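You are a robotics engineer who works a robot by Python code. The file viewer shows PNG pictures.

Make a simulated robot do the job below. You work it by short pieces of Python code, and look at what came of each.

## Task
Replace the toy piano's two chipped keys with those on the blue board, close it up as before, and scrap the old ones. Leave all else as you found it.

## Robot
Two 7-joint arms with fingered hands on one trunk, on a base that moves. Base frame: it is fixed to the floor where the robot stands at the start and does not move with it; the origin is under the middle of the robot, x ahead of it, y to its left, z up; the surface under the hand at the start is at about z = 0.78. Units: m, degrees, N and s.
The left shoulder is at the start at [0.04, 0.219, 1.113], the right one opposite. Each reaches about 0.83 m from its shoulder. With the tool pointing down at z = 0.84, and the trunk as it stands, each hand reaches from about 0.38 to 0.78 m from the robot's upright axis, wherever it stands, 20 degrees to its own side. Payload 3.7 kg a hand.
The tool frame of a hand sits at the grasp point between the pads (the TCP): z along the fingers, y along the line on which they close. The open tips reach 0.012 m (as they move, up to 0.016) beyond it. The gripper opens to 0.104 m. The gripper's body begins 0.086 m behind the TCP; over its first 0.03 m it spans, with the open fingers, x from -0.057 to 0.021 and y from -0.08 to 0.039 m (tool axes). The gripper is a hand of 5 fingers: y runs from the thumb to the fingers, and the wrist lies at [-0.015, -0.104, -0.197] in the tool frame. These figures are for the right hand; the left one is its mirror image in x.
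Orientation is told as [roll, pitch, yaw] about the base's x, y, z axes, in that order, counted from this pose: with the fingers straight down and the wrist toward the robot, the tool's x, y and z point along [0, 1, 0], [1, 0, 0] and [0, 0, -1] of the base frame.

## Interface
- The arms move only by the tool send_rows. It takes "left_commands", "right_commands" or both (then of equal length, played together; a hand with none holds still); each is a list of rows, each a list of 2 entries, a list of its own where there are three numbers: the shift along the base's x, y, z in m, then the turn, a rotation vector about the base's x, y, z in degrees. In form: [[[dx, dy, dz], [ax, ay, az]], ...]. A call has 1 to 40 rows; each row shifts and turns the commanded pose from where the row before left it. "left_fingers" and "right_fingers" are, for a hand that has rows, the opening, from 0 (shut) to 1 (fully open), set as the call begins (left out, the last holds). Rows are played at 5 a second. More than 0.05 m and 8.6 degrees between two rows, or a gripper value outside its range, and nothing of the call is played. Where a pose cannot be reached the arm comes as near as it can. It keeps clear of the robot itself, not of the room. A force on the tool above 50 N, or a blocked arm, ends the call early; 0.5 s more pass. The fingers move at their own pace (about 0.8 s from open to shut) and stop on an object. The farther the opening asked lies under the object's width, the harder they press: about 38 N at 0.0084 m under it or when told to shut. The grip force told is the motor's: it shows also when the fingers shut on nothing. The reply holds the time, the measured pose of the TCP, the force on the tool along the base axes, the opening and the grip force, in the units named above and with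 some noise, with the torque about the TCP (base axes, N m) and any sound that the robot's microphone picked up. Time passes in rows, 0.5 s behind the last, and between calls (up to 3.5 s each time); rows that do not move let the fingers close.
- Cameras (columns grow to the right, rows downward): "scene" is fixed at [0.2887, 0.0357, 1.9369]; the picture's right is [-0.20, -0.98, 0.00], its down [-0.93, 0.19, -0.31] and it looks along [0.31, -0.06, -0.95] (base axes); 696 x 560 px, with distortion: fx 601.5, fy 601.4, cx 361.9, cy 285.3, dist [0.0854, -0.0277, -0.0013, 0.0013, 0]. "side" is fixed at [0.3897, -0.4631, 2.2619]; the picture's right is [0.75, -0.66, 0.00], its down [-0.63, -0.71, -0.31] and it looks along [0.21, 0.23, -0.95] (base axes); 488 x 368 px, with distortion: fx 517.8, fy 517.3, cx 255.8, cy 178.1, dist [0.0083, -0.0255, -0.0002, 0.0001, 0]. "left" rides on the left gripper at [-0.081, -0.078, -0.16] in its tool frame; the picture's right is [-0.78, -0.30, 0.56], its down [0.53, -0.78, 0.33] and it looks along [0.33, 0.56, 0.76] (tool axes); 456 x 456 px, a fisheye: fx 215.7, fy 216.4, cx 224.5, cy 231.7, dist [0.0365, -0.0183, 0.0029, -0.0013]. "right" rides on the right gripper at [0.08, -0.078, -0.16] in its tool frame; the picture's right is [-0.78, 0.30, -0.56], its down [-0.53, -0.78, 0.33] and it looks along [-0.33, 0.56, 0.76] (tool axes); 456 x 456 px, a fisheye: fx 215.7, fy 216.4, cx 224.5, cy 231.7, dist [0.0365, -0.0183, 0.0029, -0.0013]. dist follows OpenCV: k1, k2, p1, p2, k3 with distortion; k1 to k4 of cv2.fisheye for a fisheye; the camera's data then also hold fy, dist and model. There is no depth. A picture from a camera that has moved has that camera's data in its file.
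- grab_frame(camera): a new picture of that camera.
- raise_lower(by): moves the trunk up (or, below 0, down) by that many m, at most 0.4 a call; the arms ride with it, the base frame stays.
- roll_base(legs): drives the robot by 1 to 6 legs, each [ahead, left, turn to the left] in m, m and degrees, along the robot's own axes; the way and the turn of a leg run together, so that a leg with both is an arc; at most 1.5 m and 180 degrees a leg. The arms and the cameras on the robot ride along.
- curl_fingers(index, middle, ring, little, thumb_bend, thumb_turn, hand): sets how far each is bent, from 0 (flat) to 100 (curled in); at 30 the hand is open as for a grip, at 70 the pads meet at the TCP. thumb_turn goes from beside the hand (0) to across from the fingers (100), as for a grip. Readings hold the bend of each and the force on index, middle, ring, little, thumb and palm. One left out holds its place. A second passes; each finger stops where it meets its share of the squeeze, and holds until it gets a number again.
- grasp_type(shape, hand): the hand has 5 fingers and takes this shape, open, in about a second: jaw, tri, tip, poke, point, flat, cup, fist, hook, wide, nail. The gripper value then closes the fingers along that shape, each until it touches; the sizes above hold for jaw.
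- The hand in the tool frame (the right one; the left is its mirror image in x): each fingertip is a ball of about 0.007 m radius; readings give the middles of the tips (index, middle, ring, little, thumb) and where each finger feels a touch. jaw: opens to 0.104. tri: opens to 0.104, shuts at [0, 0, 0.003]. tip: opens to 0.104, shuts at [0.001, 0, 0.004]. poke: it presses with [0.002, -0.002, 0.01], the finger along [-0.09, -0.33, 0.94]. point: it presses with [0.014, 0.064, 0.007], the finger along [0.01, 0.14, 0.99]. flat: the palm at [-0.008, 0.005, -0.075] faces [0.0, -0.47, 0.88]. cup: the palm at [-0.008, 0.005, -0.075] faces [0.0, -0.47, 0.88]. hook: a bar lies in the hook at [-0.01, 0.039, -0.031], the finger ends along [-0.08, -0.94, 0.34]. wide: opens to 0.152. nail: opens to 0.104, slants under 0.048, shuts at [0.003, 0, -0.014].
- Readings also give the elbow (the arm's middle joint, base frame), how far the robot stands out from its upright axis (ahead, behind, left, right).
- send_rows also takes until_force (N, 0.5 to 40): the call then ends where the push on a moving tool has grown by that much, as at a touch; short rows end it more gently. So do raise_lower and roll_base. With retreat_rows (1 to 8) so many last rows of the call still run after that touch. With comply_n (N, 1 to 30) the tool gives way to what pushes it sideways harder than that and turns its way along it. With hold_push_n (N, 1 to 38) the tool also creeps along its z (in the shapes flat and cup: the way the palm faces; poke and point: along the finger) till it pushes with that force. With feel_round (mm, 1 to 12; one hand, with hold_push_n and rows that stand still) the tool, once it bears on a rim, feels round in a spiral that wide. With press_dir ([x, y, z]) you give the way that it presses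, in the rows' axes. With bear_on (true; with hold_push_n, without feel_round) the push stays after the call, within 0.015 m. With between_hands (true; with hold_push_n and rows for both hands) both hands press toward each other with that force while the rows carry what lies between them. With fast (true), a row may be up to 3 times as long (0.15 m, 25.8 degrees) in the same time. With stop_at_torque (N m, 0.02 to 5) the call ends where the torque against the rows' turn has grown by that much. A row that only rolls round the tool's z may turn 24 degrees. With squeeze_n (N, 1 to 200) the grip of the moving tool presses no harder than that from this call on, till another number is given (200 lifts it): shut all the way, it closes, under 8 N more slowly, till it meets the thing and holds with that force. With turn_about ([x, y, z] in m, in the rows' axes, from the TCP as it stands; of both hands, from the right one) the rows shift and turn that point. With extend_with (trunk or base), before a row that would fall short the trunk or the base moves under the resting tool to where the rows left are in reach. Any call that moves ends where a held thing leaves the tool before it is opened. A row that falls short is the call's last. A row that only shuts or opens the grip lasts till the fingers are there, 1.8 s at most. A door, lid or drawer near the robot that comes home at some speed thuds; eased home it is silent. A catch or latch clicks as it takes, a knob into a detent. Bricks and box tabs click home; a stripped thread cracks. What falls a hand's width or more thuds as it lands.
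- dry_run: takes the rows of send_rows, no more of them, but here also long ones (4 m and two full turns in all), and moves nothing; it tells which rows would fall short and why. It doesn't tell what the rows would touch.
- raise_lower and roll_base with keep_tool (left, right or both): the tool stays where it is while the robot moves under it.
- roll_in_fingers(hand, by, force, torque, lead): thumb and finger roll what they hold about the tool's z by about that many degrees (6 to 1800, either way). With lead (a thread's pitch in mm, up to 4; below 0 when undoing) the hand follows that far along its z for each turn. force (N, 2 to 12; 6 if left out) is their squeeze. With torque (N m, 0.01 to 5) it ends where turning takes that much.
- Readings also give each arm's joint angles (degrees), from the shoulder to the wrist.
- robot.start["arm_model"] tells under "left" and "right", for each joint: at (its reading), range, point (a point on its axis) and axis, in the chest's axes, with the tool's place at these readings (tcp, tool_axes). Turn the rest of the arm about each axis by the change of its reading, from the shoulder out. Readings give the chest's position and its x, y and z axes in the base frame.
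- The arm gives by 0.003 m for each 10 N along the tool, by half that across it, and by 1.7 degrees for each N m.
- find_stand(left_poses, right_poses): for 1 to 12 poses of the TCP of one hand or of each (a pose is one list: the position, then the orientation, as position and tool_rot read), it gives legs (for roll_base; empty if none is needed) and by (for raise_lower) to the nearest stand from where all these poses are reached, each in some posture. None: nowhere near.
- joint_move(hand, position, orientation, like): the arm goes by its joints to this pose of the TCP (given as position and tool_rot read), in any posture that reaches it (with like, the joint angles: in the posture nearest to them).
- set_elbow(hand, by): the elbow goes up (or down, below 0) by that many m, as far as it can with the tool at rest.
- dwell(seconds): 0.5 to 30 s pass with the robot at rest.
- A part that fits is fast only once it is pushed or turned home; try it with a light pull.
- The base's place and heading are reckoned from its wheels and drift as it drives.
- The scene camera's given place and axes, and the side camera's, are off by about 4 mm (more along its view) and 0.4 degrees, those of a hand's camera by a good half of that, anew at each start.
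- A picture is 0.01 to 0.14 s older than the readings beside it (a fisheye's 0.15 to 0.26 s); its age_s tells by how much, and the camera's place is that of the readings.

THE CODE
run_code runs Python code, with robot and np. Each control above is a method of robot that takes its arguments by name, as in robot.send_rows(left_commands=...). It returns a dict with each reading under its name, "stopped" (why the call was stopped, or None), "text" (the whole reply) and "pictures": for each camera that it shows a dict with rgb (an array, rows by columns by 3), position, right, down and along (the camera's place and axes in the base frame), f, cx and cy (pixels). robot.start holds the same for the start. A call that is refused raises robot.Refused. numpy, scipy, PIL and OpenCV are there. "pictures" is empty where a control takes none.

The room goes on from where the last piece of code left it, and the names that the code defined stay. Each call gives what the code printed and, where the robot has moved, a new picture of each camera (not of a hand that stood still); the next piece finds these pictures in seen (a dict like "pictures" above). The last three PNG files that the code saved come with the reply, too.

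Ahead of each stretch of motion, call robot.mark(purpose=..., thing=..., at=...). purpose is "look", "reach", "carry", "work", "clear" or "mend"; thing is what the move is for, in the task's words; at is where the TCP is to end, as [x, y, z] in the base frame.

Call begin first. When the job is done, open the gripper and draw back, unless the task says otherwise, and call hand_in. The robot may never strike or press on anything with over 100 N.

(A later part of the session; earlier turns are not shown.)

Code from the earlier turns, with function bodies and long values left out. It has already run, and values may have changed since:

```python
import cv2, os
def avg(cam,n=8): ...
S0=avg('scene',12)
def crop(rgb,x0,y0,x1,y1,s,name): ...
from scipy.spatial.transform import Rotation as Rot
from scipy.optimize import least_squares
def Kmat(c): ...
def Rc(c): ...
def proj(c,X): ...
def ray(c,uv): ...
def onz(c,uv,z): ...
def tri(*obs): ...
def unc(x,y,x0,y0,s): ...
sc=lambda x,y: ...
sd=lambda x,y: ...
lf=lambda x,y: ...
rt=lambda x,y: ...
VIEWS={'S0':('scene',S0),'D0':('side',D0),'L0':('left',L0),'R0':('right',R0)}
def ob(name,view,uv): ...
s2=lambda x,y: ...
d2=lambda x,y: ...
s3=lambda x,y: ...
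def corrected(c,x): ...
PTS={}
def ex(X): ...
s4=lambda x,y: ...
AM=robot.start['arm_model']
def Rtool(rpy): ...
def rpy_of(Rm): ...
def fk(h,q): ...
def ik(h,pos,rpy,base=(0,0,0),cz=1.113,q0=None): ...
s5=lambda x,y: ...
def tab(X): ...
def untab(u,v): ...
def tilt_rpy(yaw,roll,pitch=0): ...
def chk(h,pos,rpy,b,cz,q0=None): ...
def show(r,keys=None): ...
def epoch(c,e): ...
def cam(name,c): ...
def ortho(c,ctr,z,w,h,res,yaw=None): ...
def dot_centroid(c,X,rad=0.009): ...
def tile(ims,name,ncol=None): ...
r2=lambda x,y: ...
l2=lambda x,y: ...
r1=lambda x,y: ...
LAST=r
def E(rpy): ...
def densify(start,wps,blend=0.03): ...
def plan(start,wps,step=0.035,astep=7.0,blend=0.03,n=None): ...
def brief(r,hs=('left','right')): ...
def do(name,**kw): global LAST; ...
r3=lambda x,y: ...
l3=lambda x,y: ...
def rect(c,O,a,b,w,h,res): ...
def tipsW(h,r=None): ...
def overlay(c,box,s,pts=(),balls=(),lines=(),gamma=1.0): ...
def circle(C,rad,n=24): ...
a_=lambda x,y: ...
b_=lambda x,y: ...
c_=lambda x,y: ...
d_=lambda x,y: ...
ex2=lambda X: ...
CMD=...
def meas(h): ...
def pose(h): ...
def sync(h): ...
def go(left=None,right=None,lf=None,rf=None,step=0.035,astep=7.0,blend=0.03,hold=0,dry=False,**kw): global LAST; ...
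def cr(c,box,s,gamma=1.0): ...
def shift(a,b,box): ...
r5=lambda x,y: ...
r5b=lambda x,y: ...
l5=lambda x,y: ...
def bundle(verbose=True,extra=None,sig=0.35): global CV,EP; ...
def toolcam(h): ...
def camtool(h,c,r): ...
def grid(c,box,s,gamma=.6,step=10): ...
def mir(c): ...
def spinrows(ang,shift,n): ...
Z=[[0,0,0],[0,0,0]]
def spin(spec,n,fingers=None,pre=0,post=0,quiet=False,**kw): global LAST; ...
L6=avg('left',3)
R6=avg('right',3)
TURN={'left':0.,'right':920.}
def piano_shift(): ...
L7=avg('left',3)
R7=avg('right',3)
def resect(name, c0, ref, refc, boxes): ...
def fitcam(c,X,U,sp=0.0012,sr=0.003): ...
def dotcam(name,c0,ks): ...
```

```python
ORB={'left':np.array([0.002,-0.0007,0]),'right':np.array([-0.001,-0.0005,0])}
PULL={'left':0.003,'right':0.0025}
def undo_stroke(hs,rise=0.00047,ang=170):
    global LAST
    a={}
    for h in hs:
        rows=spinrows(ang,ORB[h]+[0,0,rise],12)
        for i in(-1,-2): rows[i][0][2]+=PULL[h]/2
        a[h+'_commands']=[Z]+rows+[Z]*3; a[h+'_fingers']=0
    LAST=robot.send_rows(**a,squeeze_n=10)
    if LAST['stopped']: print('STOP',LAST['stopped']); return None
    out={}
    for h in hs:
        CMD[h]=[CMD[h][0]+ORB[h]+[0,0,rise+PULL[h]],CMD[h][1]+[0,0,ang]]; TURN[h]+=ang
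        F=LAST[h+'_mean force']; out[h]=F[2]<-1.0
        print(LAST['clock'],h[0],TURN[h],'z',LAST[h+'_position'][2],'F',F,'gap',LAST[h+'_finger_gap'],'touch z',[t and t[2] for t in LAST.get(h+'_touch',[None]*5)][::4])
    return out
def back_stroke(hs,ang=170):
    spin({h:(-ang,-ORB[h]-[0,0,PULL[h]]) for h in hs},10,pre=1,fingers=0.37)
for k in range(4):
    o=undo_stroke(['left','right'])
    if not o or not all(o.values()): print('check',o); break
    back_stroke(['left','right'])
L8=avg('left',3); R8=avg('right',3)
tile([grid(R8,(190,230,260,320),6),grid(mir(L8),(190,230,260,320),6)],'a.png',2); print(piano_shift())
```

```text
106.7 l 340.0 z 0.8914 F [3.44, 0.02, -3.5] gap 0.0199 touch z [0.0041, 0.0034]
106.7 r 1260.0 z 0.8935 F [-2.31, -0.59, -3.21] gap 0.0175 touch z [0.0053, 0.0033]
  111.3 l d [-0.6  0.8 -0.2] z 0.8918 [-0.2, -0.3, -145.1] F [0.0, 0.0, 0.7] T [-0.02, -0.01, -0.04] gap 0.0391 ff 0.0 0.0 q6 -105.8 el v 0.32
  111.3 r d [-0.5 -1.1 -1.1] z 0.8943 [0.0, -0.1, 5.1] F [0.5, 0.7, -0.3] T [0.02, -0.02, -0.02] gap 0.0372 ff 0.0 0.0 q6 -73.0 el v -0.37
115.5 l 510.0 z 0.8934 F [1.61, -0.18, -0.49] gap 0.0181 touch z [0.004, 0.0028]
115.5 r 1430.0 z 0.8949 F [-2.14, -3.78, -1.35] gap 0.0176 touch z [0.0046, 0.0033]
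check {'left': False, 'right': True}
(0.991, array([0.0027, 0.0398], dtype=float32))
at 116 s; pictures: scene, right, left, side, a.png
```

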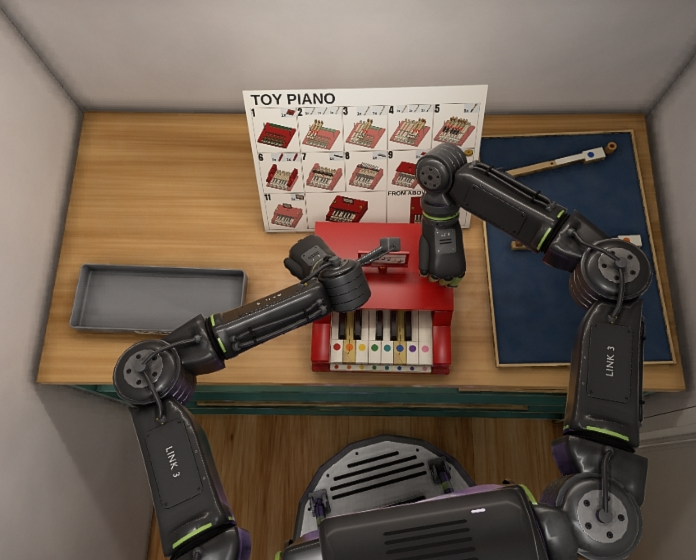

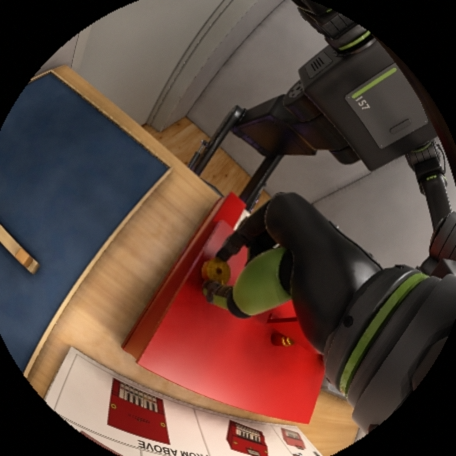

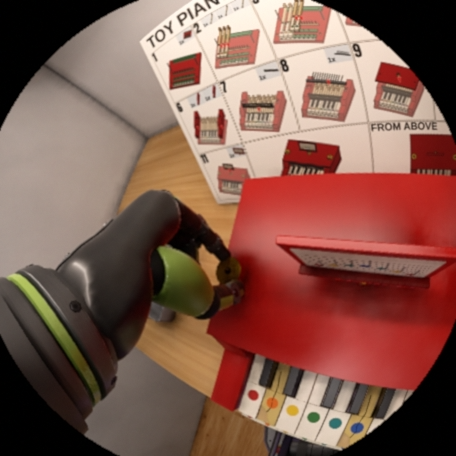

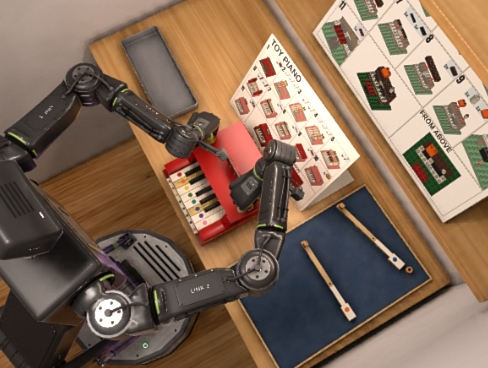

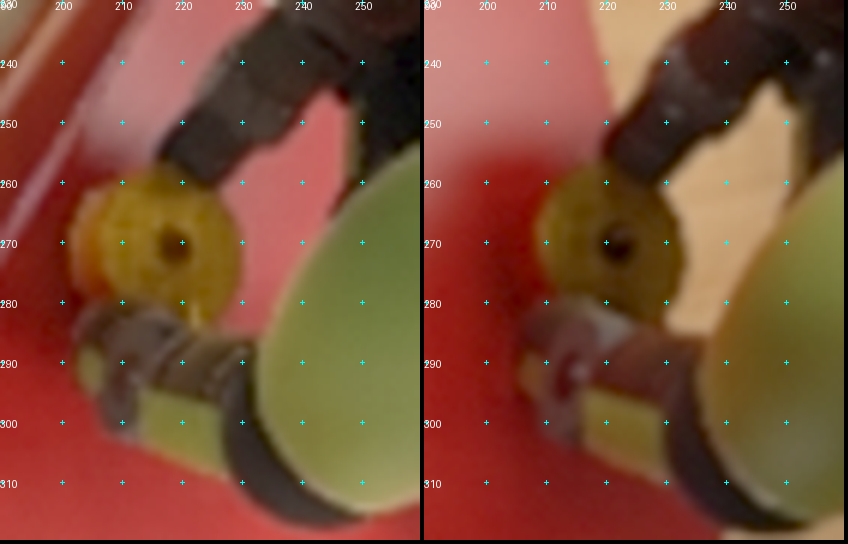

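```python
EXTRA={'left':0.,'right':0.}
def pull_more(hs,d=0.002):
    global LAST
    LAST=robot.send_rows(**{h+'_commands':[[[0,0,d],[0,0,0]],Z,Z,Z] for h in hs}); out={}
    for h in hs:
        CMD[h][0]=CMD[h][0]+[0,0,d]; EXTRA[h]+=d; F=LAST[h+'_mean force']; out[h]=F[2]<-1.0; print('   more',h[0],'z',LAST[h+'_position'][2],F)
    return out
def back_stroke(hs,ang=170):
    spin({h:(-ang,-ORB[h]-[0,0,PULL[h]+EXTRA[h]]) for h in hs},10,pre=1,fingers=0.37)
    for h in hs: EXTRA[h]=0.
def undo_loop(hs,n):
    for k in range(n):
        o=undo_stroke(hs)
        if not o: return o
        amb=[h for h in hs if not o[h] and np.linalg.norm(LAST[h+'_mean force'])<2.5]
        for h in hs:
            if h not in amb: o[h]=True
        if amb: o.update(pull_more(amb))
        if not all(o.values()): print('free?',o); return o
        back_stroke(hs)
    return o
o=pull_more(['left'])
if o['left']:
    back_stroke(['left','right']); o=undo_loop(['left','right'],4)
L8=avg('left',3); R8=avg('right',3)
tile([grid(R8,(190,230,260,320),6),grid(mir(L8),(190,230,260,320),6)],'a.png',2); print(piano_shift())
```

```text
more l z 0.8948 [3.0, 0.64, -8.28]
  121.8 l d [-0.2 -0.9 -0.1] z 0.8922 [-0.2, -0.3, -145.4] F [-0.5, 0.2, 0.0] T [0.05, -0.02, -0.03] gap 0.0368 ff 0.0 0.1 q6 -104.8 el v 0.32
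  121.8 r d [-0.8  1.2  0.2] z 0.8947 [-0.2, -0.1, 4.8] F [-0.7, -0.2, -0.8] T [-0.01, 0.05, 0.03] gap 0.0408 ff 0.1 0.0 q6 -73.1 el v -0.37
126.5 l 680.0 z 0.8933 F [3.75, -2.23, -2.53] gap 0.0181 touch z [0.0054, 0.0032]
126.5 r 1600.0 z 0.8947 F [0.04, -9.34, -1.1] gap 0.0188 touch z [0.0039, 0.003]
  131.2 l d [ 0.5 -0.8 -1.3] z 0.8927 [-0.2, -0.3, -145.0] F [0.0, -0.4, -0.2] T [0.0, -0.01, 0.0] gap 0.0397 ff 0.1 0.1 q6 -104.1 el v 0.32
  131.2 r d [ 0.4  2.5 -0.9] z 0.8952 [-0.2, 0.0, 4.9] F [-0.3, -0.1, -0.1] T [0.02, 0.0, 0.01] gap 0.0383 ff 0.1 0.0 q6 -72.0 el v -0.37
135.3 l 850.0 z 0.8929 F [-1.1, 2.96, -2.47] gap 0.017 touch z [0.0055, 0.0031]
135.3 r 1770.0 z 0.8951 F [-1.01, -9.56, 0.07] gap 0.02 touch z [0.0041, 0.0028]
  141.0 l d [-0.7  0.1 -1.5] z 0.8932 [-0.2, -0.2, -145.2] F [0.3, 0.0, -0.5] T [0.0, -0.03, 0.0] gap 0.0367 ff 0.0 0.1 q6 -103.7 el v 0.32
  141.0 r d [ 0.1  2.5 -1.5] z 0.8957 [0.0, 0.1, 5.0] F [0.1, -0.1, -0.3] T [0.02, 0.02, -0.04] gap 0.038 ff 0.0 0.0 q6 -71.4 el v -0.36
145.2 l 1020.0 z 0.8933 F [0.07, 3.69, -2.71] gap 0.0183 touch z [0.0044, 0.0032]
145.2 r 1940.0 z 0.8947 F [-2.09, -11.48, 0.14] gap 0.0222 touch z [0.0033, 0.003]
  149.8 l d [-0.2  0.  -1.7] z 0.8936 [-0.1, -0.2, -145.4] F [-0.4, -0.3, -0.1] T [0.01, -0.01, 0.0] gap 0.0396 ff 0.0 0.1 q6 -103.2 el v 0.32
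  149.8 r d [ 0.   2.4 -3.8] z 0.8962 [0.0, -0.1, 5.1] F [0.0, -0.1, -0.7] T [0.03, 0.01, 0.0] gap 0.0397 ff 0.0 0.0 q6 -71.9 el v -0.37
154.6 l 1190.0 z 0.8944 F [1.9, 2.16, -3.37] gap 0.0191 touch z [0.0042, 0.0023]
154.6 r 2110.0 z 0.8937 F [-2.51, -12.42, 0.93] gap 0.0207 touch z [0.0043, 0.0035]
  159.7 l d [-0.9 -0.5 -1. ] z 0.8941 [0.1, -0.3, -145.3] F [-0.7, -1.0, 0.0] T [-0.01, -0.03, -0.01] gap 0.0384 ff 0.0 0.1 q6 -103.4 el v 0.32
  159.7 r d [-0.2  4.1 -3.4] z 0.8966 [-0.1, 0.0, 4.9] F [0.4, 0.0, 0.5] T [-0.02, 0.0, 0.01] gap 0.0378 ff 0.0 0.0 q6 -73.0 el v -0.37
(0.983, array([-0.1226,  0.0819], dtype=float32))
at 160 s; pictures: scene, right, left, side, a.png
```

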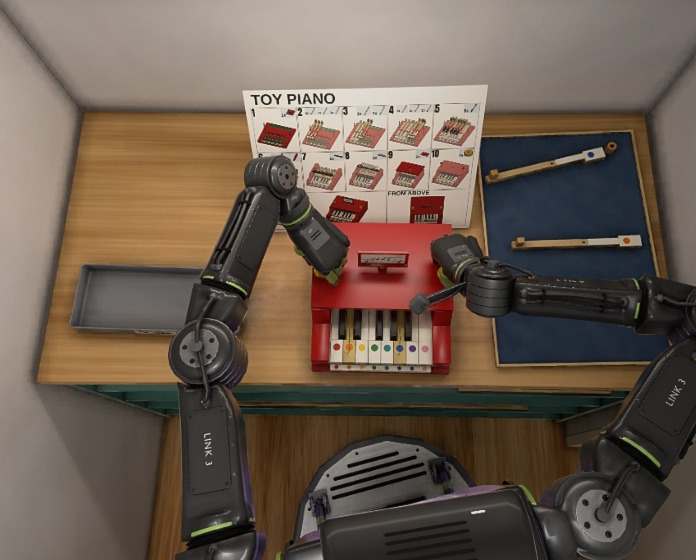

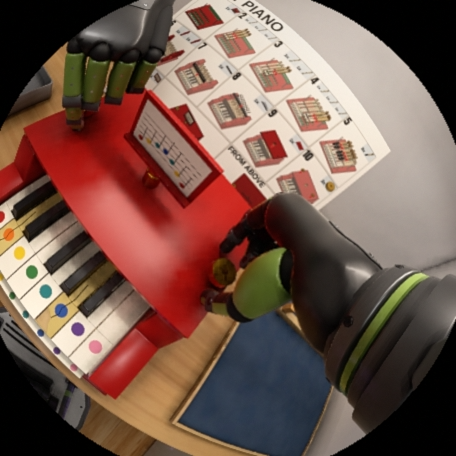

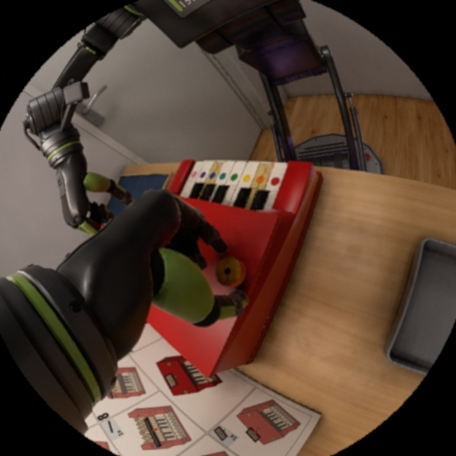

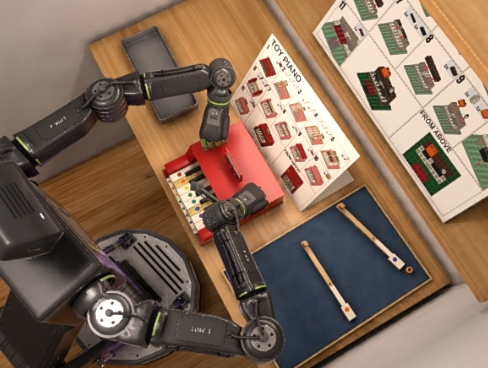

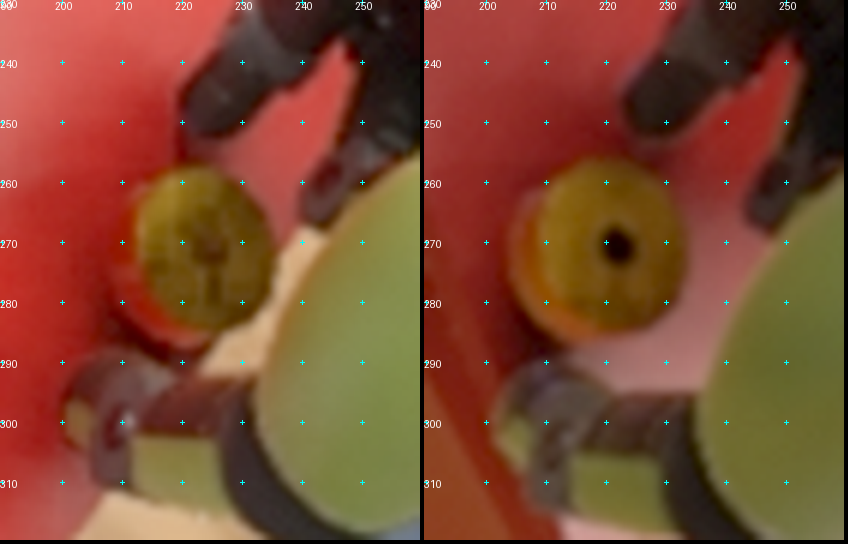

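```python
def axis_z(c,uv,xy):
    d=ray(c,uv); o=np.array(c['position']); t=np.dot(np.array(xy)-o[:2],d[:2])/np.dot(d[:2],d[:2]); X=o+t*d; return X[2],np.round((X[:2]-xy)*1e3,1)
KR=['yellow','green','teal','purple','pink']; KL=['red','yellow','green','teal','purple','pink']
for n,im,uv in [('R4',VIEWS['R4'][1],(220.6,270.3)),('R6',R6,(218,268.7)),('R7',R7,(219.6,270.7)),('R8',R8,(224.3,271))]:
    c=dotcam('right',im,KR); print(n,round(c['rms'],2),c['position'],axis_z(c,uv,PTS['nutR'][:2]))
for n,im,uv in [('L6',L6,(449-220,270.2)),('L7',L7,(449-221.5,272)),('L8',L8,(449-221.7,270.6))]:
    c=dotcam('left',im,KL); print(n,round(c['rms'],2),c['position'],axis_z(c,uv,PTS['nutL'][:2]))
tile([grid(R7,(45,90,105,150),9),grid(R8,(45,90,105,150),9),grid(L7,(85,180,145,240),9),grid(L8,(85,180,145,240),9)],'a.png',2)
```

```text
R4 0.06 [ 0.5313 -0.1008  1.0518] (np.float64(0.8900918263344955), array([-0.1, -0.1]))
R6 0.05 [ 0.5305 -0.1014  1.0569] (np.float64(0.8929050760428202), array([-0.1, -0.1]))
R7 0.13 [ 0.5292 -0.1006  1.0563] (np.float64(0.8934599514225106), array([-0.3, -0.4]))
R8 0.09 [ 0.5293 -0.0951  1.0563] (np.float64(0.8957583272578278), array([0.4, 0.5]))
L6 0.05 [0.6861 0.1523 1.0506] (np.float64(0.8903787241806713), array([ 0.4, -0.1]))
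L7 0.17 [0.6853 0.1526 1.0489] (np.float64(0.890204225519228), array([ 1.3, -0.2]))
L8 0.27 [0.6866 0.1514 1.0515] (np.float64(0.8948757072561767), array([ 1.6, -0.3]))
at 160 s; pictures: a.png
```

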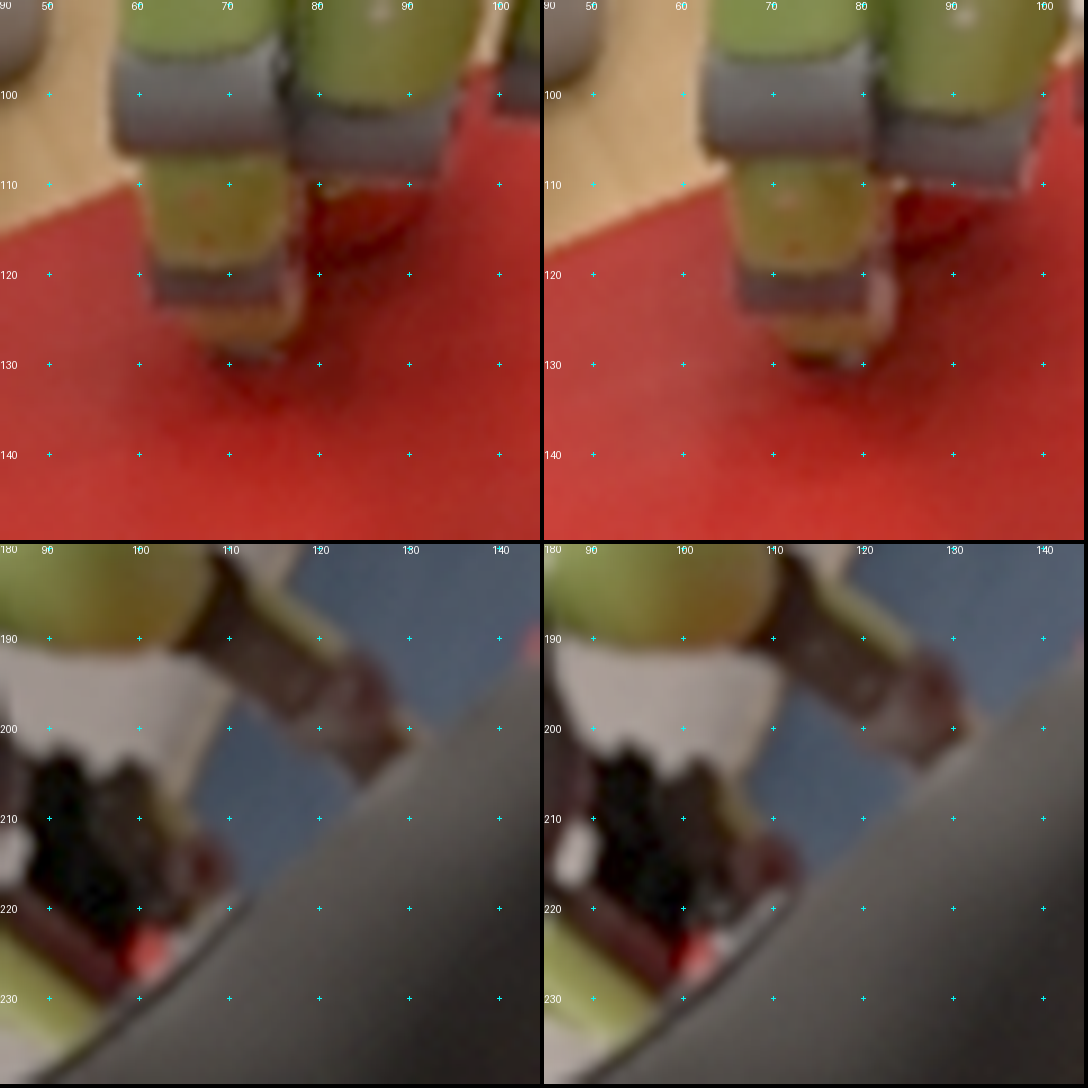

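```python
AX={'right':np.array([0.6171,-0.1750]),'left':np.array([0.6662,0.0428])}
MT={'right':np.array([0.0805,-0.078,-0.16]),'left':np.array([-0.0805,-0.078,-0.16])}
def est(h):
    p,o=meas(h); pic=LAST['pictures'].get(h) if LAST.get('pictures') else None
    if pic is not None: p=(p+np.array(pic['position'])-Rtool(o)@MT[h])/2
    return p
Y0={'left':-145.,'right':5.}
def undo_stroke(hs,rise=0.00047,ang=170):
    global LAST
    a={}
    for h in hs:
        tgt=np.r_[AX[h],0.8900+TURN[h]/360*0.001]; e=tgt-est(h); e*=0.7 if np.linalg.norm(e)<0.0025 else 0.95
        rows=spinrows(ang,ORB[h]+[0,0,rise],12)
        for i in(-1,-2): rows[i][0][2]+=PULL[h]/2
        a[h+'_commands']=[[e.tolist(),[0,0,0]],Z,Z]+rows+[Z]*3; a[h+'_fingers']=0
        CMD[h][0]=tgt
    LAST=robot.send_rows(**a,squeeze_n=10)
    if LAST['stopped']: print('STOP',LAST['stopped']); return None
    out={}
    for h in hs:
        CMD[h]=[CMD[h][0]+ORB[h]+[0,0,rise+PULL[h]],CMD[h][1]+[0,0,ang]]; TURN[h]+=ang
        F=LAST[h+'_mean force']; out[h]=F[2]<-1.0
        print(LAST['clock'],h[0],TURN[h],'p',LAST[h+'_position'],'F',F,'gap',LAST[h+'_finger_gap'])
    return out
def back_stroke(hs,ang=170):
    global LAST
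    LAST=robot.send_rows(**{h+'_commands':[Z]+spinrows(-ang,-ORB[h]-[0,0,PULL[h]+EXTRA[h]],10) for h in hs},**{h+'_fingers':0.37 for h in hs})
    if LAST['stopped']: raise Exception(LAST['stopped'])
    for h in hs: CMD[h]=[CMD[h][0]-ORB[h]-[0,0,PULL[h]+EXTRA[h]],CMD[h][1]-[0,0,ang]]; EXTRA[h]=0.
    print('    back',[(h[0],np.round((est(h)-CMD[h][0])*1e3,1).tolist(),LAST[h+'_tool_rot']) for h in hs])
def undo_loop(hs,n):
    for k in range(n):
        o=undo_stroke(hs)
        if not o: return o
        amb=[h for h in hs if not o[h]]
        if amb: o.update(pull_more(amb))
        if not all(o.values()): print('free?',o); return o
        back_stroke(hs)
    return o
o=undo_loop(['left','right'],5); print(piano_shift())
```

```text
163.8 l 1360.0 p [0.67, 0.0436, 0.8938] F [-0.68, 2.09, -3.43] gap 0.0188
163.8 r 2280.0 p [0.6161, -0.1748, 0.8978] F [0.32, -1.25, 1.5] gap 0.0218
   more r z 0.901 [0.68, -1.17, -0.63]
free? {'left': True, 'right': False}
(0.983, array([-0.1085,  0.0842], dtype=float32))
at 165 s; pictures: scene, right, left, side
```

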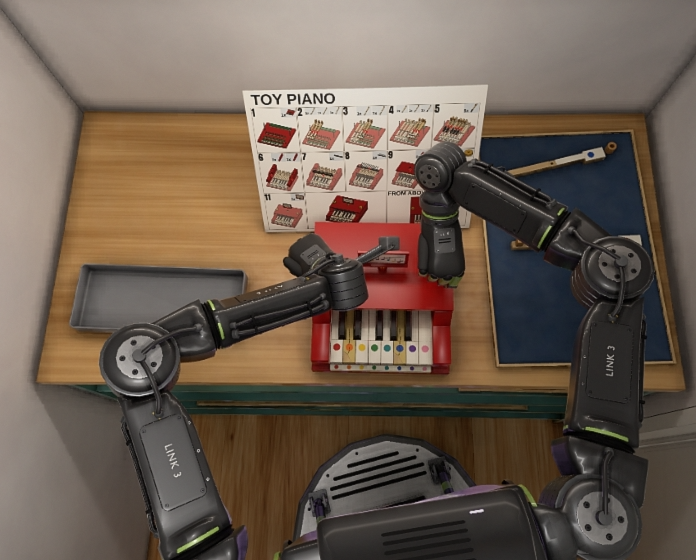

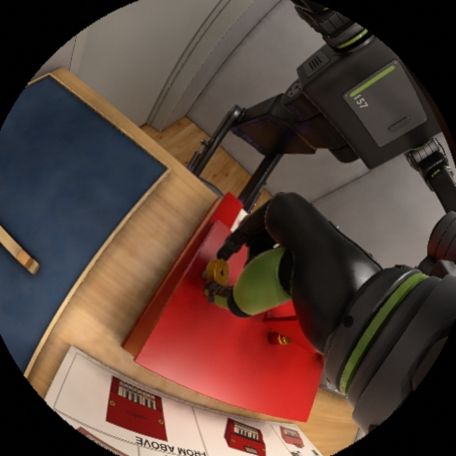

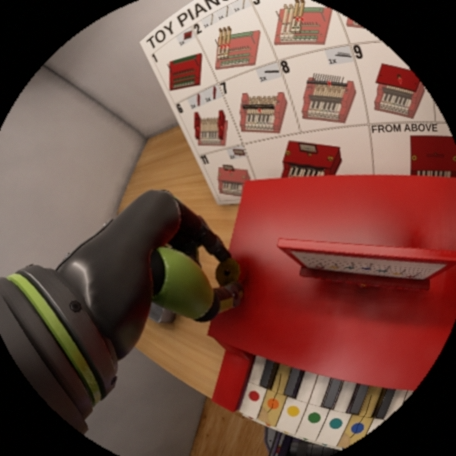

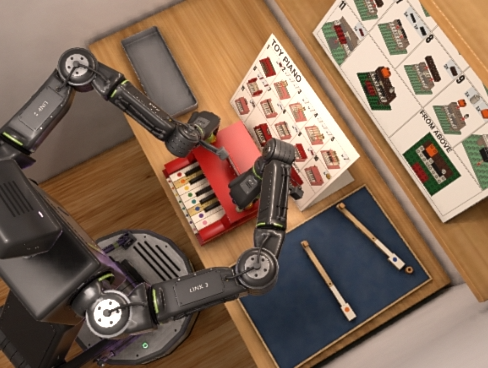

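```python
sync('right'); NUTR_OFF=pose('right')
robot.mark(purpose="carry",thing="right thumb nut: lift off its stud",at=[0.6165,-0.175,0.925])
go(right=[(CMD['right'][0]+[0,0,0.024],CMD['right'][1])],step=0.008,until_force=4)
R9=avg('right',4); L9=avg('left',3)
tile([grid(R9,(170,230,260,320),8)],'a.png')
print(LAST.get('right_touch'))
```

```text
t 167.0 stopped: None
  right [0.6148, -0.1738, 0.9256] [-0.2, -0.2, 174.7] F [-0.4, 0.4, 0.0] T [0.02, -0.01, -0.01] gap 0.0208 grip 4.8 ff [3.7, 0.0, 0.1, 0.0, 3.5, 0.1]
    q [91.0, 31.4, -93.9, 70.8, 120.6, -111.4, -127.8] elbow(tab) [ 0.552 -0.239  1.138] chest z 1.1341
  >> left_touch: [[-0.0005, 0.0111, 0.0041], -, -, -, [0.0001, -0.0141, 0.0033]]
  >> right_touch: [[-0.0008, 0.0127, 0.0046], -, -, -, [-0.0024, -0.0125, 0.0039]]
  >> right joints allow a turn about the tool's z of: [280.0, -50.0]
    right meas-cmd mm [ 1.4 -0.3  0.6] [0. 0. 0.]
[[-0.0008, 0.0127, 0.0046], None, None, None, [-0.0024, -0.0125, 0.0039]]
at 167 s; pictures: scene, right, side, a.png
```

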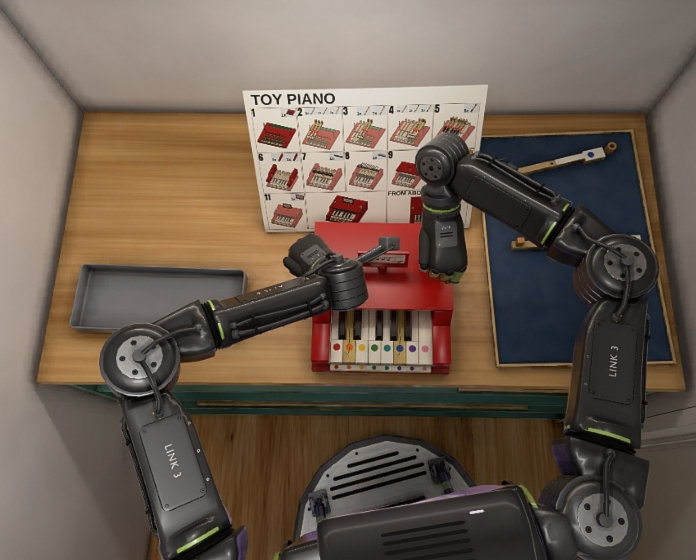

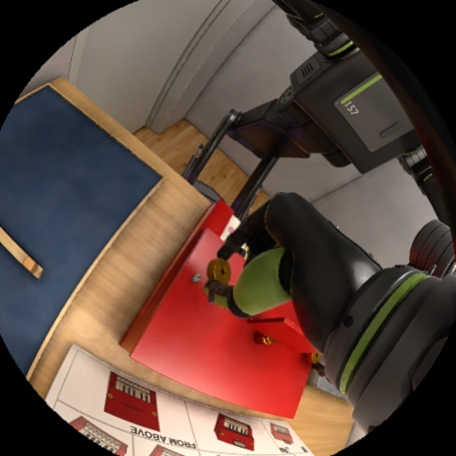

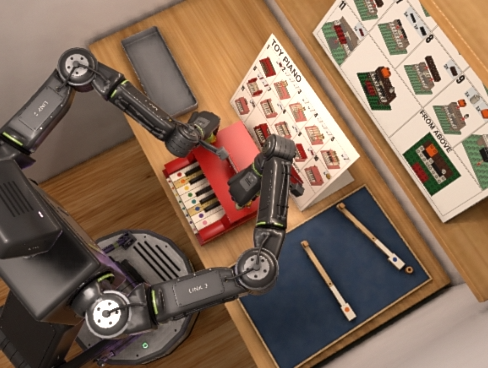

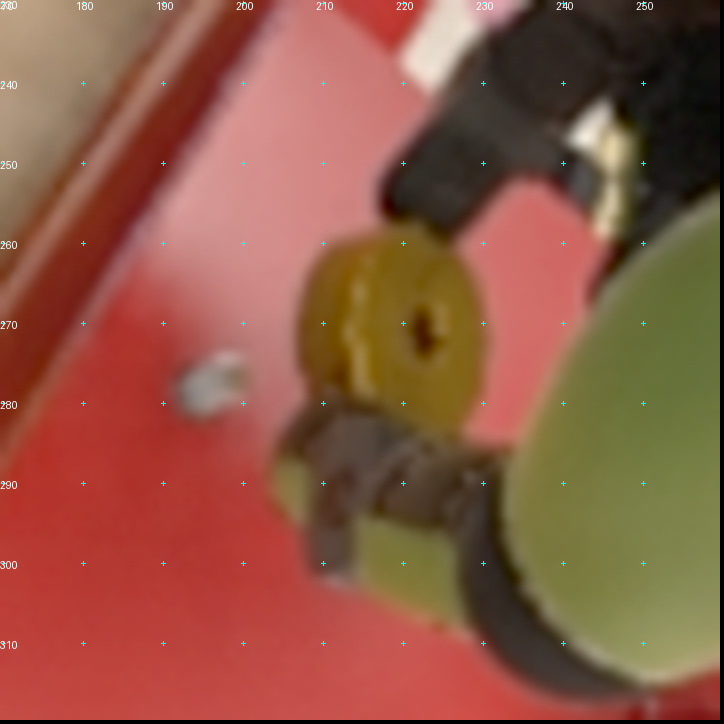

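```python
VIEWS['R9']=('right',R9)
robot.mark(purpose="work",thing="left thumb nut: unscrew",at=[0.6662,0.0428,0.897])
back_stroke(['left'])
ORB['left']=np.array([0.0015,-0.0003,0])
o=undo_loop(['left'],4); print(piano_shift(),LAST['right_finger forces'],LAST['right_finger_gap'])
```

```text
back [('l', [0.2, 0.0, 0.2], [0.0, -0.2, -145.5])]
176.8 l 1530.0 p [0.668, 0.0427, 0.8957] F [-1.06, 0.37, -0.67] gap 0.0227
   more l z 0.8989 [-2.96, -0.12, -1.5]
    back [('l', [1.8, -0.2, -1.1], [0.1, 0.0, -145.2])]
186.1 l 1700.0 p [0.6662, 0.043, 0.8962] F [3.07, 0.6, -0.9] gap 0.0188
   more l z 0.8969 [2.71, -0.42, -1.9]
    back [('l', [-1.1, 0.4, -0.0], [-0.1, -0.4, -145.5])]
195.3 l 1870.0 p [0.6665, 0.0443, 0.8965] F [3.23, 1.59, -0.4] gap 0.0159
   more l z 0.8971 [2.58, 0.96, -1.85]
    back [('l', [-2.2, -0.2, -2.3], [0.1, -0.3, -145.5])]
204.1 l 2040.0 p [0.6694, 0.0429, 0.8985] F [-0.09, 0.68, -0.54] gap 0.021
   more l z 0.8997 [-0.61, 0.82, -0.86]
free? {'left': False}
(0.98, array([-0.1076,  0.0935], dtype=float32)) [3.5, 0.1, 0.1, 0.0, 3.3, 0.1] 0.0198
at 205 s; pictures: scene, left, side
```

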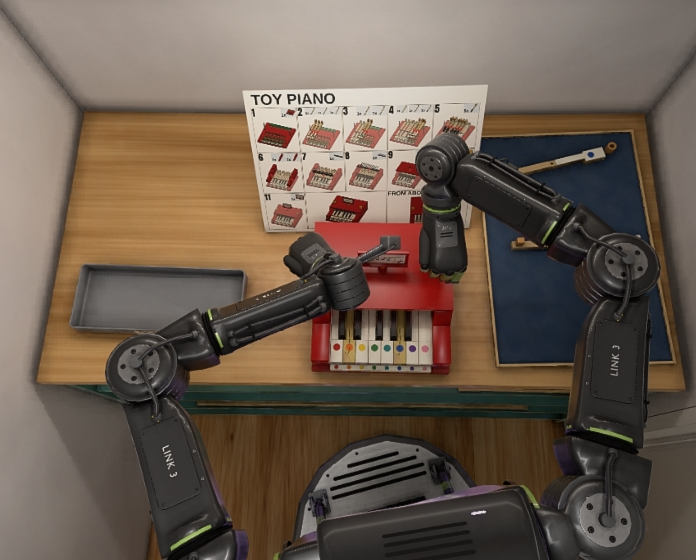

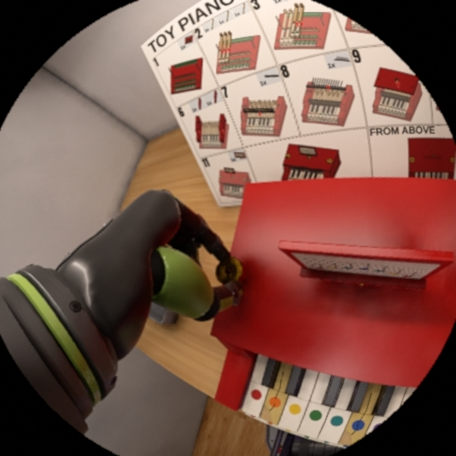

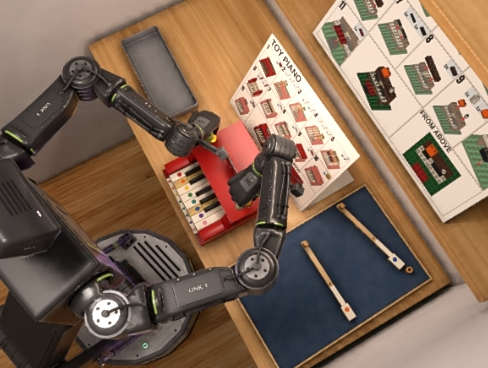

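```python
print(LAST['left_finger forces'],LAST.get('left_touch'))
LA=avg('left',3)
CMD['left']=[est('left'),np.array([0,0,24.6])]; NUTL_OFF=pose('left')
robot.mark(purpose="carry",thing="left thumb nut: lift off its stud",at=[0.668,0.043,0.924])
go(left=[(CMD['left'][0]+[0,0,0.024],CMD['left'][1])],step=0.008,until_force=2.5)
LB=avg('left',3)
tile([grid(mir(LA),(170,230,260,320),7),grid(mir(LB),(170,230,260,320),7)],'a.png')
```

```text
[8.9, 0.1, 0.0, 0.0, 9.0, 0.0] [[0.0001, 0.0125, 0.0041], None, None, None, [-0.0013, -0.0132, 0.003]]
t 206.9 stopped: None
  left [0.6688, 0.0427, 0.925] [0.2, -0.2, 24.4] F [0.9, 0.3, 0.0] T [0.01, -0.01, 0.03] gap 0.022 grip 10.5 ff [9.2, 0.1, 0.0, 0.0, 9.0, 0.1]
    q [87.8, 14.6, -90.6, 96.0, 51.0, -97.1, 101.0] elbow(tab) [0.411 0.393 1.129] chest z 1.1408
  >> left_touch: [[-0.0008, 0.011, 0.0048], -, -, -, [0.0002, -0.0134, 0.0027]]
  >> right_touch: [[-0.0011, 0.0118, 0.0054], -, -, -, [-0.0017, -0.013, 0.0037]]
  >> left joints allow a turn about the tool's z of: [180.0, -100.0]
    left meas-cmd mm [ 0.2 -0.8  1.3] [ 0.2 -0.2 -0.2]
at 207 s; pictures: scene, left, side, a.png
```

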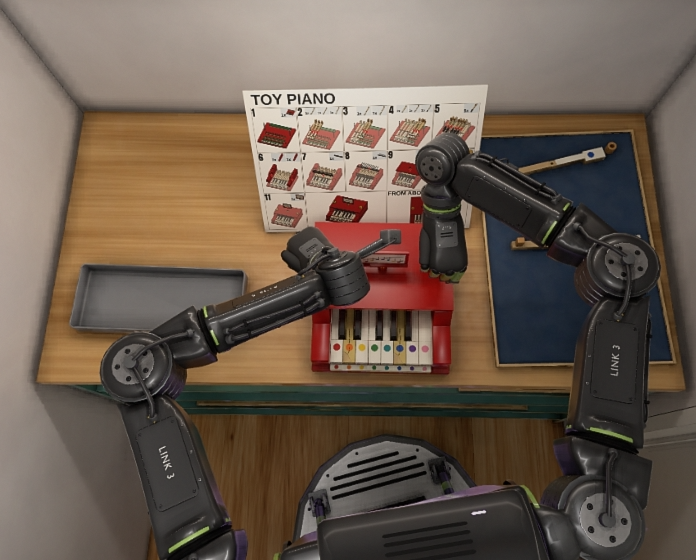

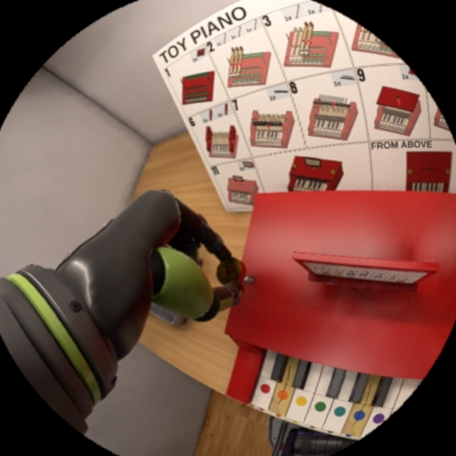

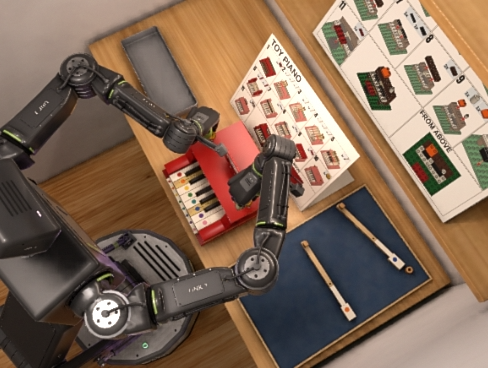

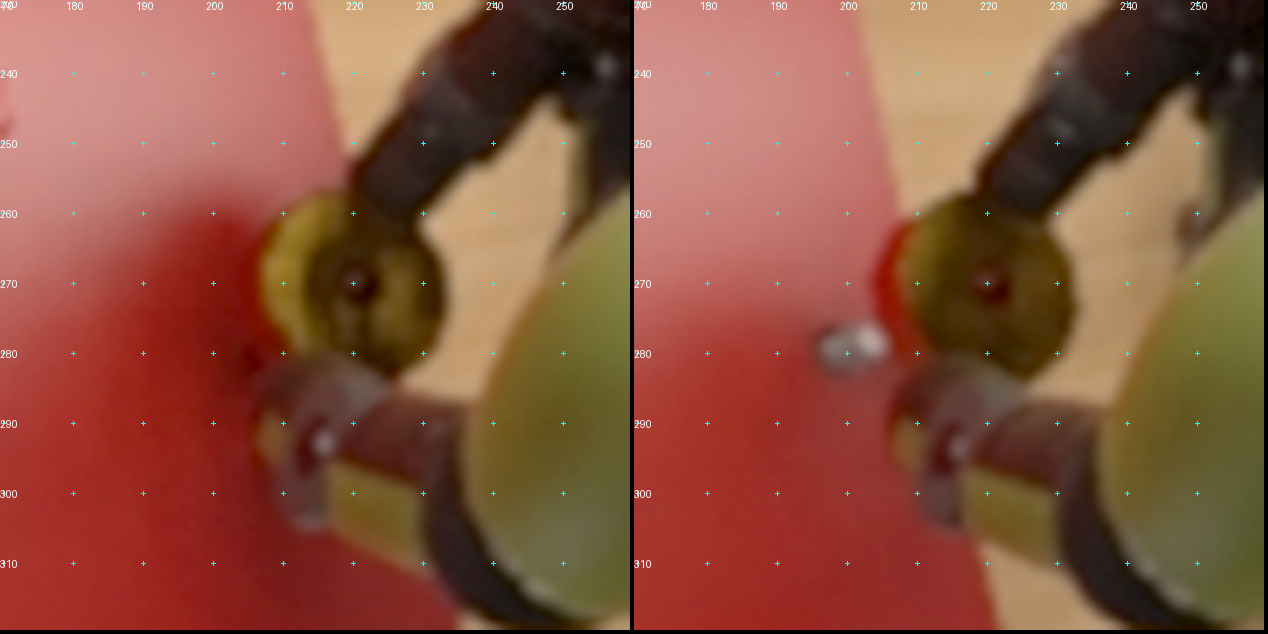

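```python
VIEWS['LB']=('left',LB)
def base(): 
    b=LAST['robot x, y, heading']; return (b[0],b[1],b[2])
def elb(h,q,b=None,cz=None):
    b=b or base(); cz=cz or LAST['chest position'][2]; p,Rm,pts=fk(h,q); Rb=Rot.from_euler('z',b[2],degrees=True).as_matrix(); o=np.array([b[0]+0.003,b[1]-0.001,cz])
    return Rb@p+o,Rb@Rm,[Rb@x+o for x in pts]
def ik_el(h,pos,rpy,ez,q0,b=None,cz=None):
    b=b or base(); cz=cz or LAST['chest position'][2]; rg=np.array(AM[h]['range']); Rt=Rtool(rpy)
    def f(q):
        p,Rm,pts=elb(h,q,b,cz); return np.r_[(p-pos)*1000,Rot.from_matrix(Rm@Rt.T).as_rotvec()*200,(pts[3][2]-ez)*30]
    s=least_squares(f,np.clip(q0,rg[:,0]+3,rg[:,1]-3),bounds=(rg[:,0]+2,rg[:,1]-2),max_nfev=80)
    return round(float(np.linalg.norm(s.fun[:6])),1),np.round(s.x),np.round(tab(elb(h,s.x,b,cz)[2][3]),3)
for n,p,y in [('nutpark hover',[*untab(0.66,-0.10),0.92],0),('nutpark',[*untab(0.66,-0.10),0.80],0),('lid',[0.657,-0.069,0.89],-13),('lid up',[0.657,-0.069,0.96],-13),('lidpark hi',[*untab(0.60,-0.295),0.93],-13),('lidpark',[*untab(0.60,-0.295),0.81],-13)]:
    for ez in(1.1,1.0,0.93,0.88): print(n,ez,ik_el('right',np.array(p),[0,0,y],ez,[60,55,-60,125,45,-85,60]))
```

```text
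nutpark hover 1.1 (0.0, array([ 71.,  67., -73., 124.,  51., -75.,  62.]), array([ 0.449, -0.408,  1.1  ]))
nutpark hover 1.0 (0.0, array([ 39.,  54., -32., 124.,  43., -91.,  48.]), array([ 0.438, -0.377,  1.   ]))
nutpark hover 0.93 (0.0, array([  29.,   38.,  -14.,  124.,   33., -102.,   33.]), array([ 0.427, -0.319,  0.93 ]))
nutpark hover 0.88 (0.0, array([  26.,   18.,   -0.,  124.,   17., -112.,   13.]), array([ 0.414, -0.227,  0.88 ]))
nutpark 1.1 (0.0, array([  76.,   63., -103.,  117.,   33.,  -57.,   79.]), array([ 0.464, -0.394,  1.1  ]))
nutpark 1.0 (0.0, array([ 34.,  58., -51., 117.,  31., -69.,  57.]), array([ 0.419, -0.394,  1.   ]))
nutpark 0.93 (0.0, array([ 18.,  46., -27., 117.,  26., -78.,  42.]), array([ 0.384, -0.361,  0.93 ]))
nutpark 0.88 (0.0, array([ 11.,  32., -13., 117.,  20., -84.,  27.]), array([ 0.356, -0.311,  0.88 ]))
lid 1.1 (0.0, array([ 81.,  30., -90., 108.,  45., -91.,  95.]), array([ 0.551, -0.234,  1.1  ]))
lid 1.0 (0.0, array([  59.,   26.,  -63.,  108.,   28., -104.,   77.]), array([ 0.522, -0.219,  1.   ]))
lid 0.93 (0.0, array([  44.,   15.,  -44.,  108.,   10., -110.,   58.]), array([ 0.479, -0.177,  0.93 ]))
lid 0.88 (0.0, array([  31.,   -6.,  -22.,  108.,  -17., -109.,   30.]), array([ 0.401, -0.084,  0.88 ]))
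lid up 1.1 (0.0, array([  81.,   29.,  -76.,  109.,   47., -102.,   87.]), array([ 0.552, -0.228,  1.1  ]))
lid up 1.0 (0.1, array([  64.,   23.,  -56.,  109.,   32., -113.,   73.]), array([ 0.535, -0.201,  1.023]))
lid up 0.93 (0.2, array([  64.,   23.,  -56.,  109.,   32., -113.,   73.]), array([ 0.535, -0.201,  1.022]))
lid up 0.88 (0.4, array([  64.,   22.,  -56.,  109.,   32., -113.,   73.]), array([ 0.535, -0.201,  1.022]))
lidpark hi 1.1 (0.0, array([ 117.,  107., -115.,  131.,   59.,  -68.,   45.]), array([ 0.262, -0.485,  1.1  ]))
lidpark hi 1.0 (0.0, array([ 157.,  120., -141.,  131.,   54.,  -86.,   33.]), array([ 0.274, -0.454,  1.   ]))
lidpark hi 0.93 (0.1, array([ 168.,  128., -145.,  131.,   50.,  -95.,   27.]), array([ 0.287, -0.424,  0.955]))
lidpark hi 0.88 (0.2, array([ 168.,  128., -145.,  131.,   50.,  -95.,   26.]), array([ 0.287, -0.424,  0.954]))
lidpark 1.1 (0.0, array([ 117.,  103., -142.,  125.,   37.,  -49.,   60.]), array([ 0.279, -0.484,  1.1  ]))
lidpark 1.0 (0.2, array([ 121.,  105., -145.,  125.,   37.,  -50.,   58.]), array([ 0.275, -0.483,  1.092]))
lidpark 0.93 (0.3, array([ 121.,  105., -145.,  125.,   37.,  -50.,   58.]), array([ 0.274, -0.483,  1.092]))
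lidpark 0.88 (0.4, array([ 121.,  105., -145.,  125.,   37.,  -50.,   58.]), array([ 0.274, -0.483,  1.092]))
at 207 s; pictures: none, as the robot has not moved
```

```python
def T(u,v,z): return np.array([*untab(u,v),z])
PN={'right':T(0.705,-0.098,0.8),'left':T(0.66,0.272,0.8)}
CMD['right']=[meas('right')[0],np.array([0,0,174.7])]
robot.mark(purpose="carry",thing="both thumb nuts: set on the table",at=PN['right'].tolist())
up=np.array([0,0,1.])
go(right=[(T(0.675,-0.07,0.93),[0,0,85]),(PN['right']+0.125*up,[0,0,-8]),(PN['right']+0.016*up,[0,0,-8])],
   left=[(PN['left']+0.125*up,[0,0,-13]),(PN['left']+0.016*up,[0,0,-13])],astep=13,blend=0.02)
go(right=[(PN['right']-0.008*up,[0,0,-8])],left=[(PN['left']-0.008*up,[0,0,-13])],step=0.006,until_force=2)
```

```text
Traceback (most recent call last):
  File "code39", line 7, in <module>
    go(right=[(T(0.675,-0.07,0.93),[0,0,85]),(PN['right']+0.125*up,[0,0,-8]),(PN['right']+0.016*up,[0,0,-8])],
    ~~^^^^^^^^^^^^^^^^^^^^^^^^^^^^^^^^^^^^^^^^^^^^^^^^^^^^^^^^^^^^^^^^^^^^^^^^^^^^^^^^^^^^^^^^^^^^^^^^^^^^^^^^
  File "code20", line 14, in go
    LAST=robot.send_rows(**a,**kw); brief(LAST,list(W))
Refused: row 2 steps farther than a row can; nothing moved
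at 207 s; pictures: scene, side
```

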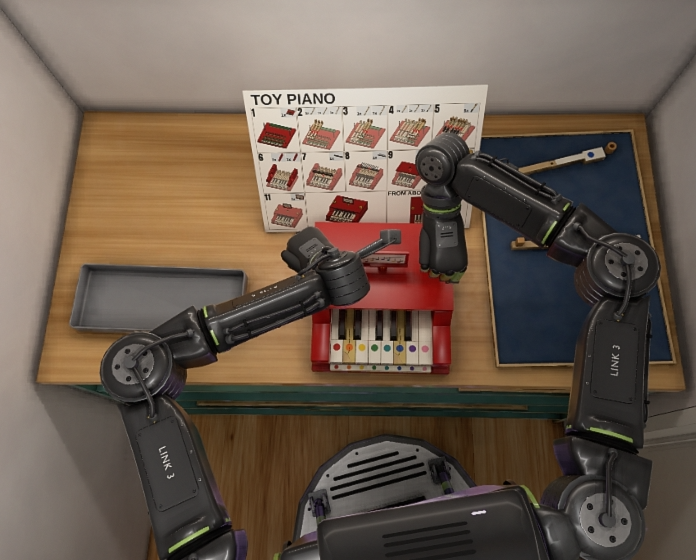

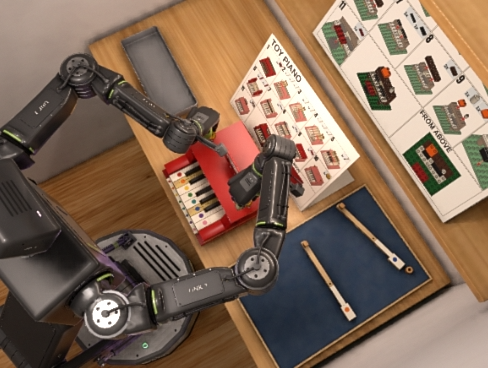

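```python
go(right=[(T(0.675,-0.07,0.93),[0,0,85]),(PN['right']+0.125*up,[0,0,-8]),(PN['right']+0.016*up,[0,0,-8])],
   left=[(PN['left']+0.125*up,[0,0,-13]),(PN['left']+0.016*up,[0,0,-13])],astep=8,blend=0.02)
go(right=[(PN['right']-0.008*up,[0,0,-8])],left=[(PN['left']-0.008*up,[0,0,-13])],step=0.006,until_force=2)
```

```text
t 212.9 stopped: None
  left [0.7019, 0.1234, 0.8182] [0.0, -0.3, -13.0] F [0.3, 0.1, -0.1] T [-0.01, 0.0, -0.04] gap 0.0189 grip 10.2 ff [9.0, 0.1, 0.1, 0.1, 9.0, 0.0]
    q [77.7, 34.3, -95.6, 94.1, 46.8, -54.8, 58.7] elbow(tab) [0.34  0.48  1.079] chest z 1.1382
  right [0.6651, -0.2477, 0.8156] [-0.1, -0.2, -8.0] F [0.2, -0.1, -0.5] T [0.01, 0.0, 0.04] gap 0.0194 grip 4.5 ff [3.3, 0.1, 0.0, 0.0, 3.1, 0.0]
    q [89.4, 57.3, -113.9, 110.6, 39.7, -58.0, 85.6] elbow(tab) [ 0.489 -0.368  1.128] chest z 1.1382
  >> left_touch: [[0.0, 0.0124, 0.0041], -, -, -, [-0.0003, -0.0131, 0.0026]]
  >> right_touch: [[-0.0016, 0.0115, 0.0045], -, -, -, [-0.0019, -0.013, 0.0047]]
  >> left joints allow a turn about the tool's z of: [110.0, -130.0]
  >> right joints allow a turn about the tool's z of: [120.0, -40.0]
    left meas-cmd mm [-1.1 -0.5  2.2] [ 0.  -0.3  0. ]
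    right meas-cmd mm [-2.4 -0.6 -0.4] [-0.1 -0.2  0. ]
t 214.6 stopped: stopped in row 6 (right hand): the force on the tool changed by as much as was asked; the commanded pose now lies on the row's line, as far along as the tool got
  left [0.7023, 0.1221, 0.7992] [0.0, -0.2, -13.0] F [0.2, -0.1, 0.5] T [0.0, 0.02, 0.0] gap 0.0189 grip 10.0 ff [9.1, 0.1, 0.0, 0.0, 9.1, 0.0]
    q [75.5, 33.7, -95.7, 92.6, 44.8, -53.4, 59.2] elbow(tab) [0.337 0.478 1.067] chest z 1.1382
  right [0.6669, -0.2466, 0.7994] [-0.1, -0.1, -8.0] F [1.0, 0.6, 0.3] T [0.05, 0.04, 0.02] gap 0.0169 grip 5.4 ff [5.3, 0.0, 0.0, 0.0, 5.2, 0.1]
    q [86.8, 56.4, -113.7, 109.1, 37.5, -56.9, 86.9] elbow(tab) [ 0.493 -0.364  1.122] chest z 1.1382
  >> left_touch: [[0.0007, 0.0126, 0.004], -, -, -, [0.0004, -0.0131, 0.0026]]
  >> right_touch: [[-0.0007, 0.0102, 0.0046], -, -, -, [-0.0019, -0.0124, 0.004]]
  >> left joints allow a turn about the tool's z of: [110.0, -130.0]
  >> right joints allow a turn about the tool's z of: [120.0, -40.0]
  >> stopped in row 6 (right hand): the force on the tool changed by as much as was asked; the commanded pose now lies on the row's line, as far along as the tool got
    left meas-cmd mm [-0.7 -1.8 -0.2] [ 0.  -0.2  0. ]
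    right meas-cmd mm [-0.6  0.5 -0. ] [-0.1 -0.1  0. ]
at 215 s; pictures: scene, right, left, side
```

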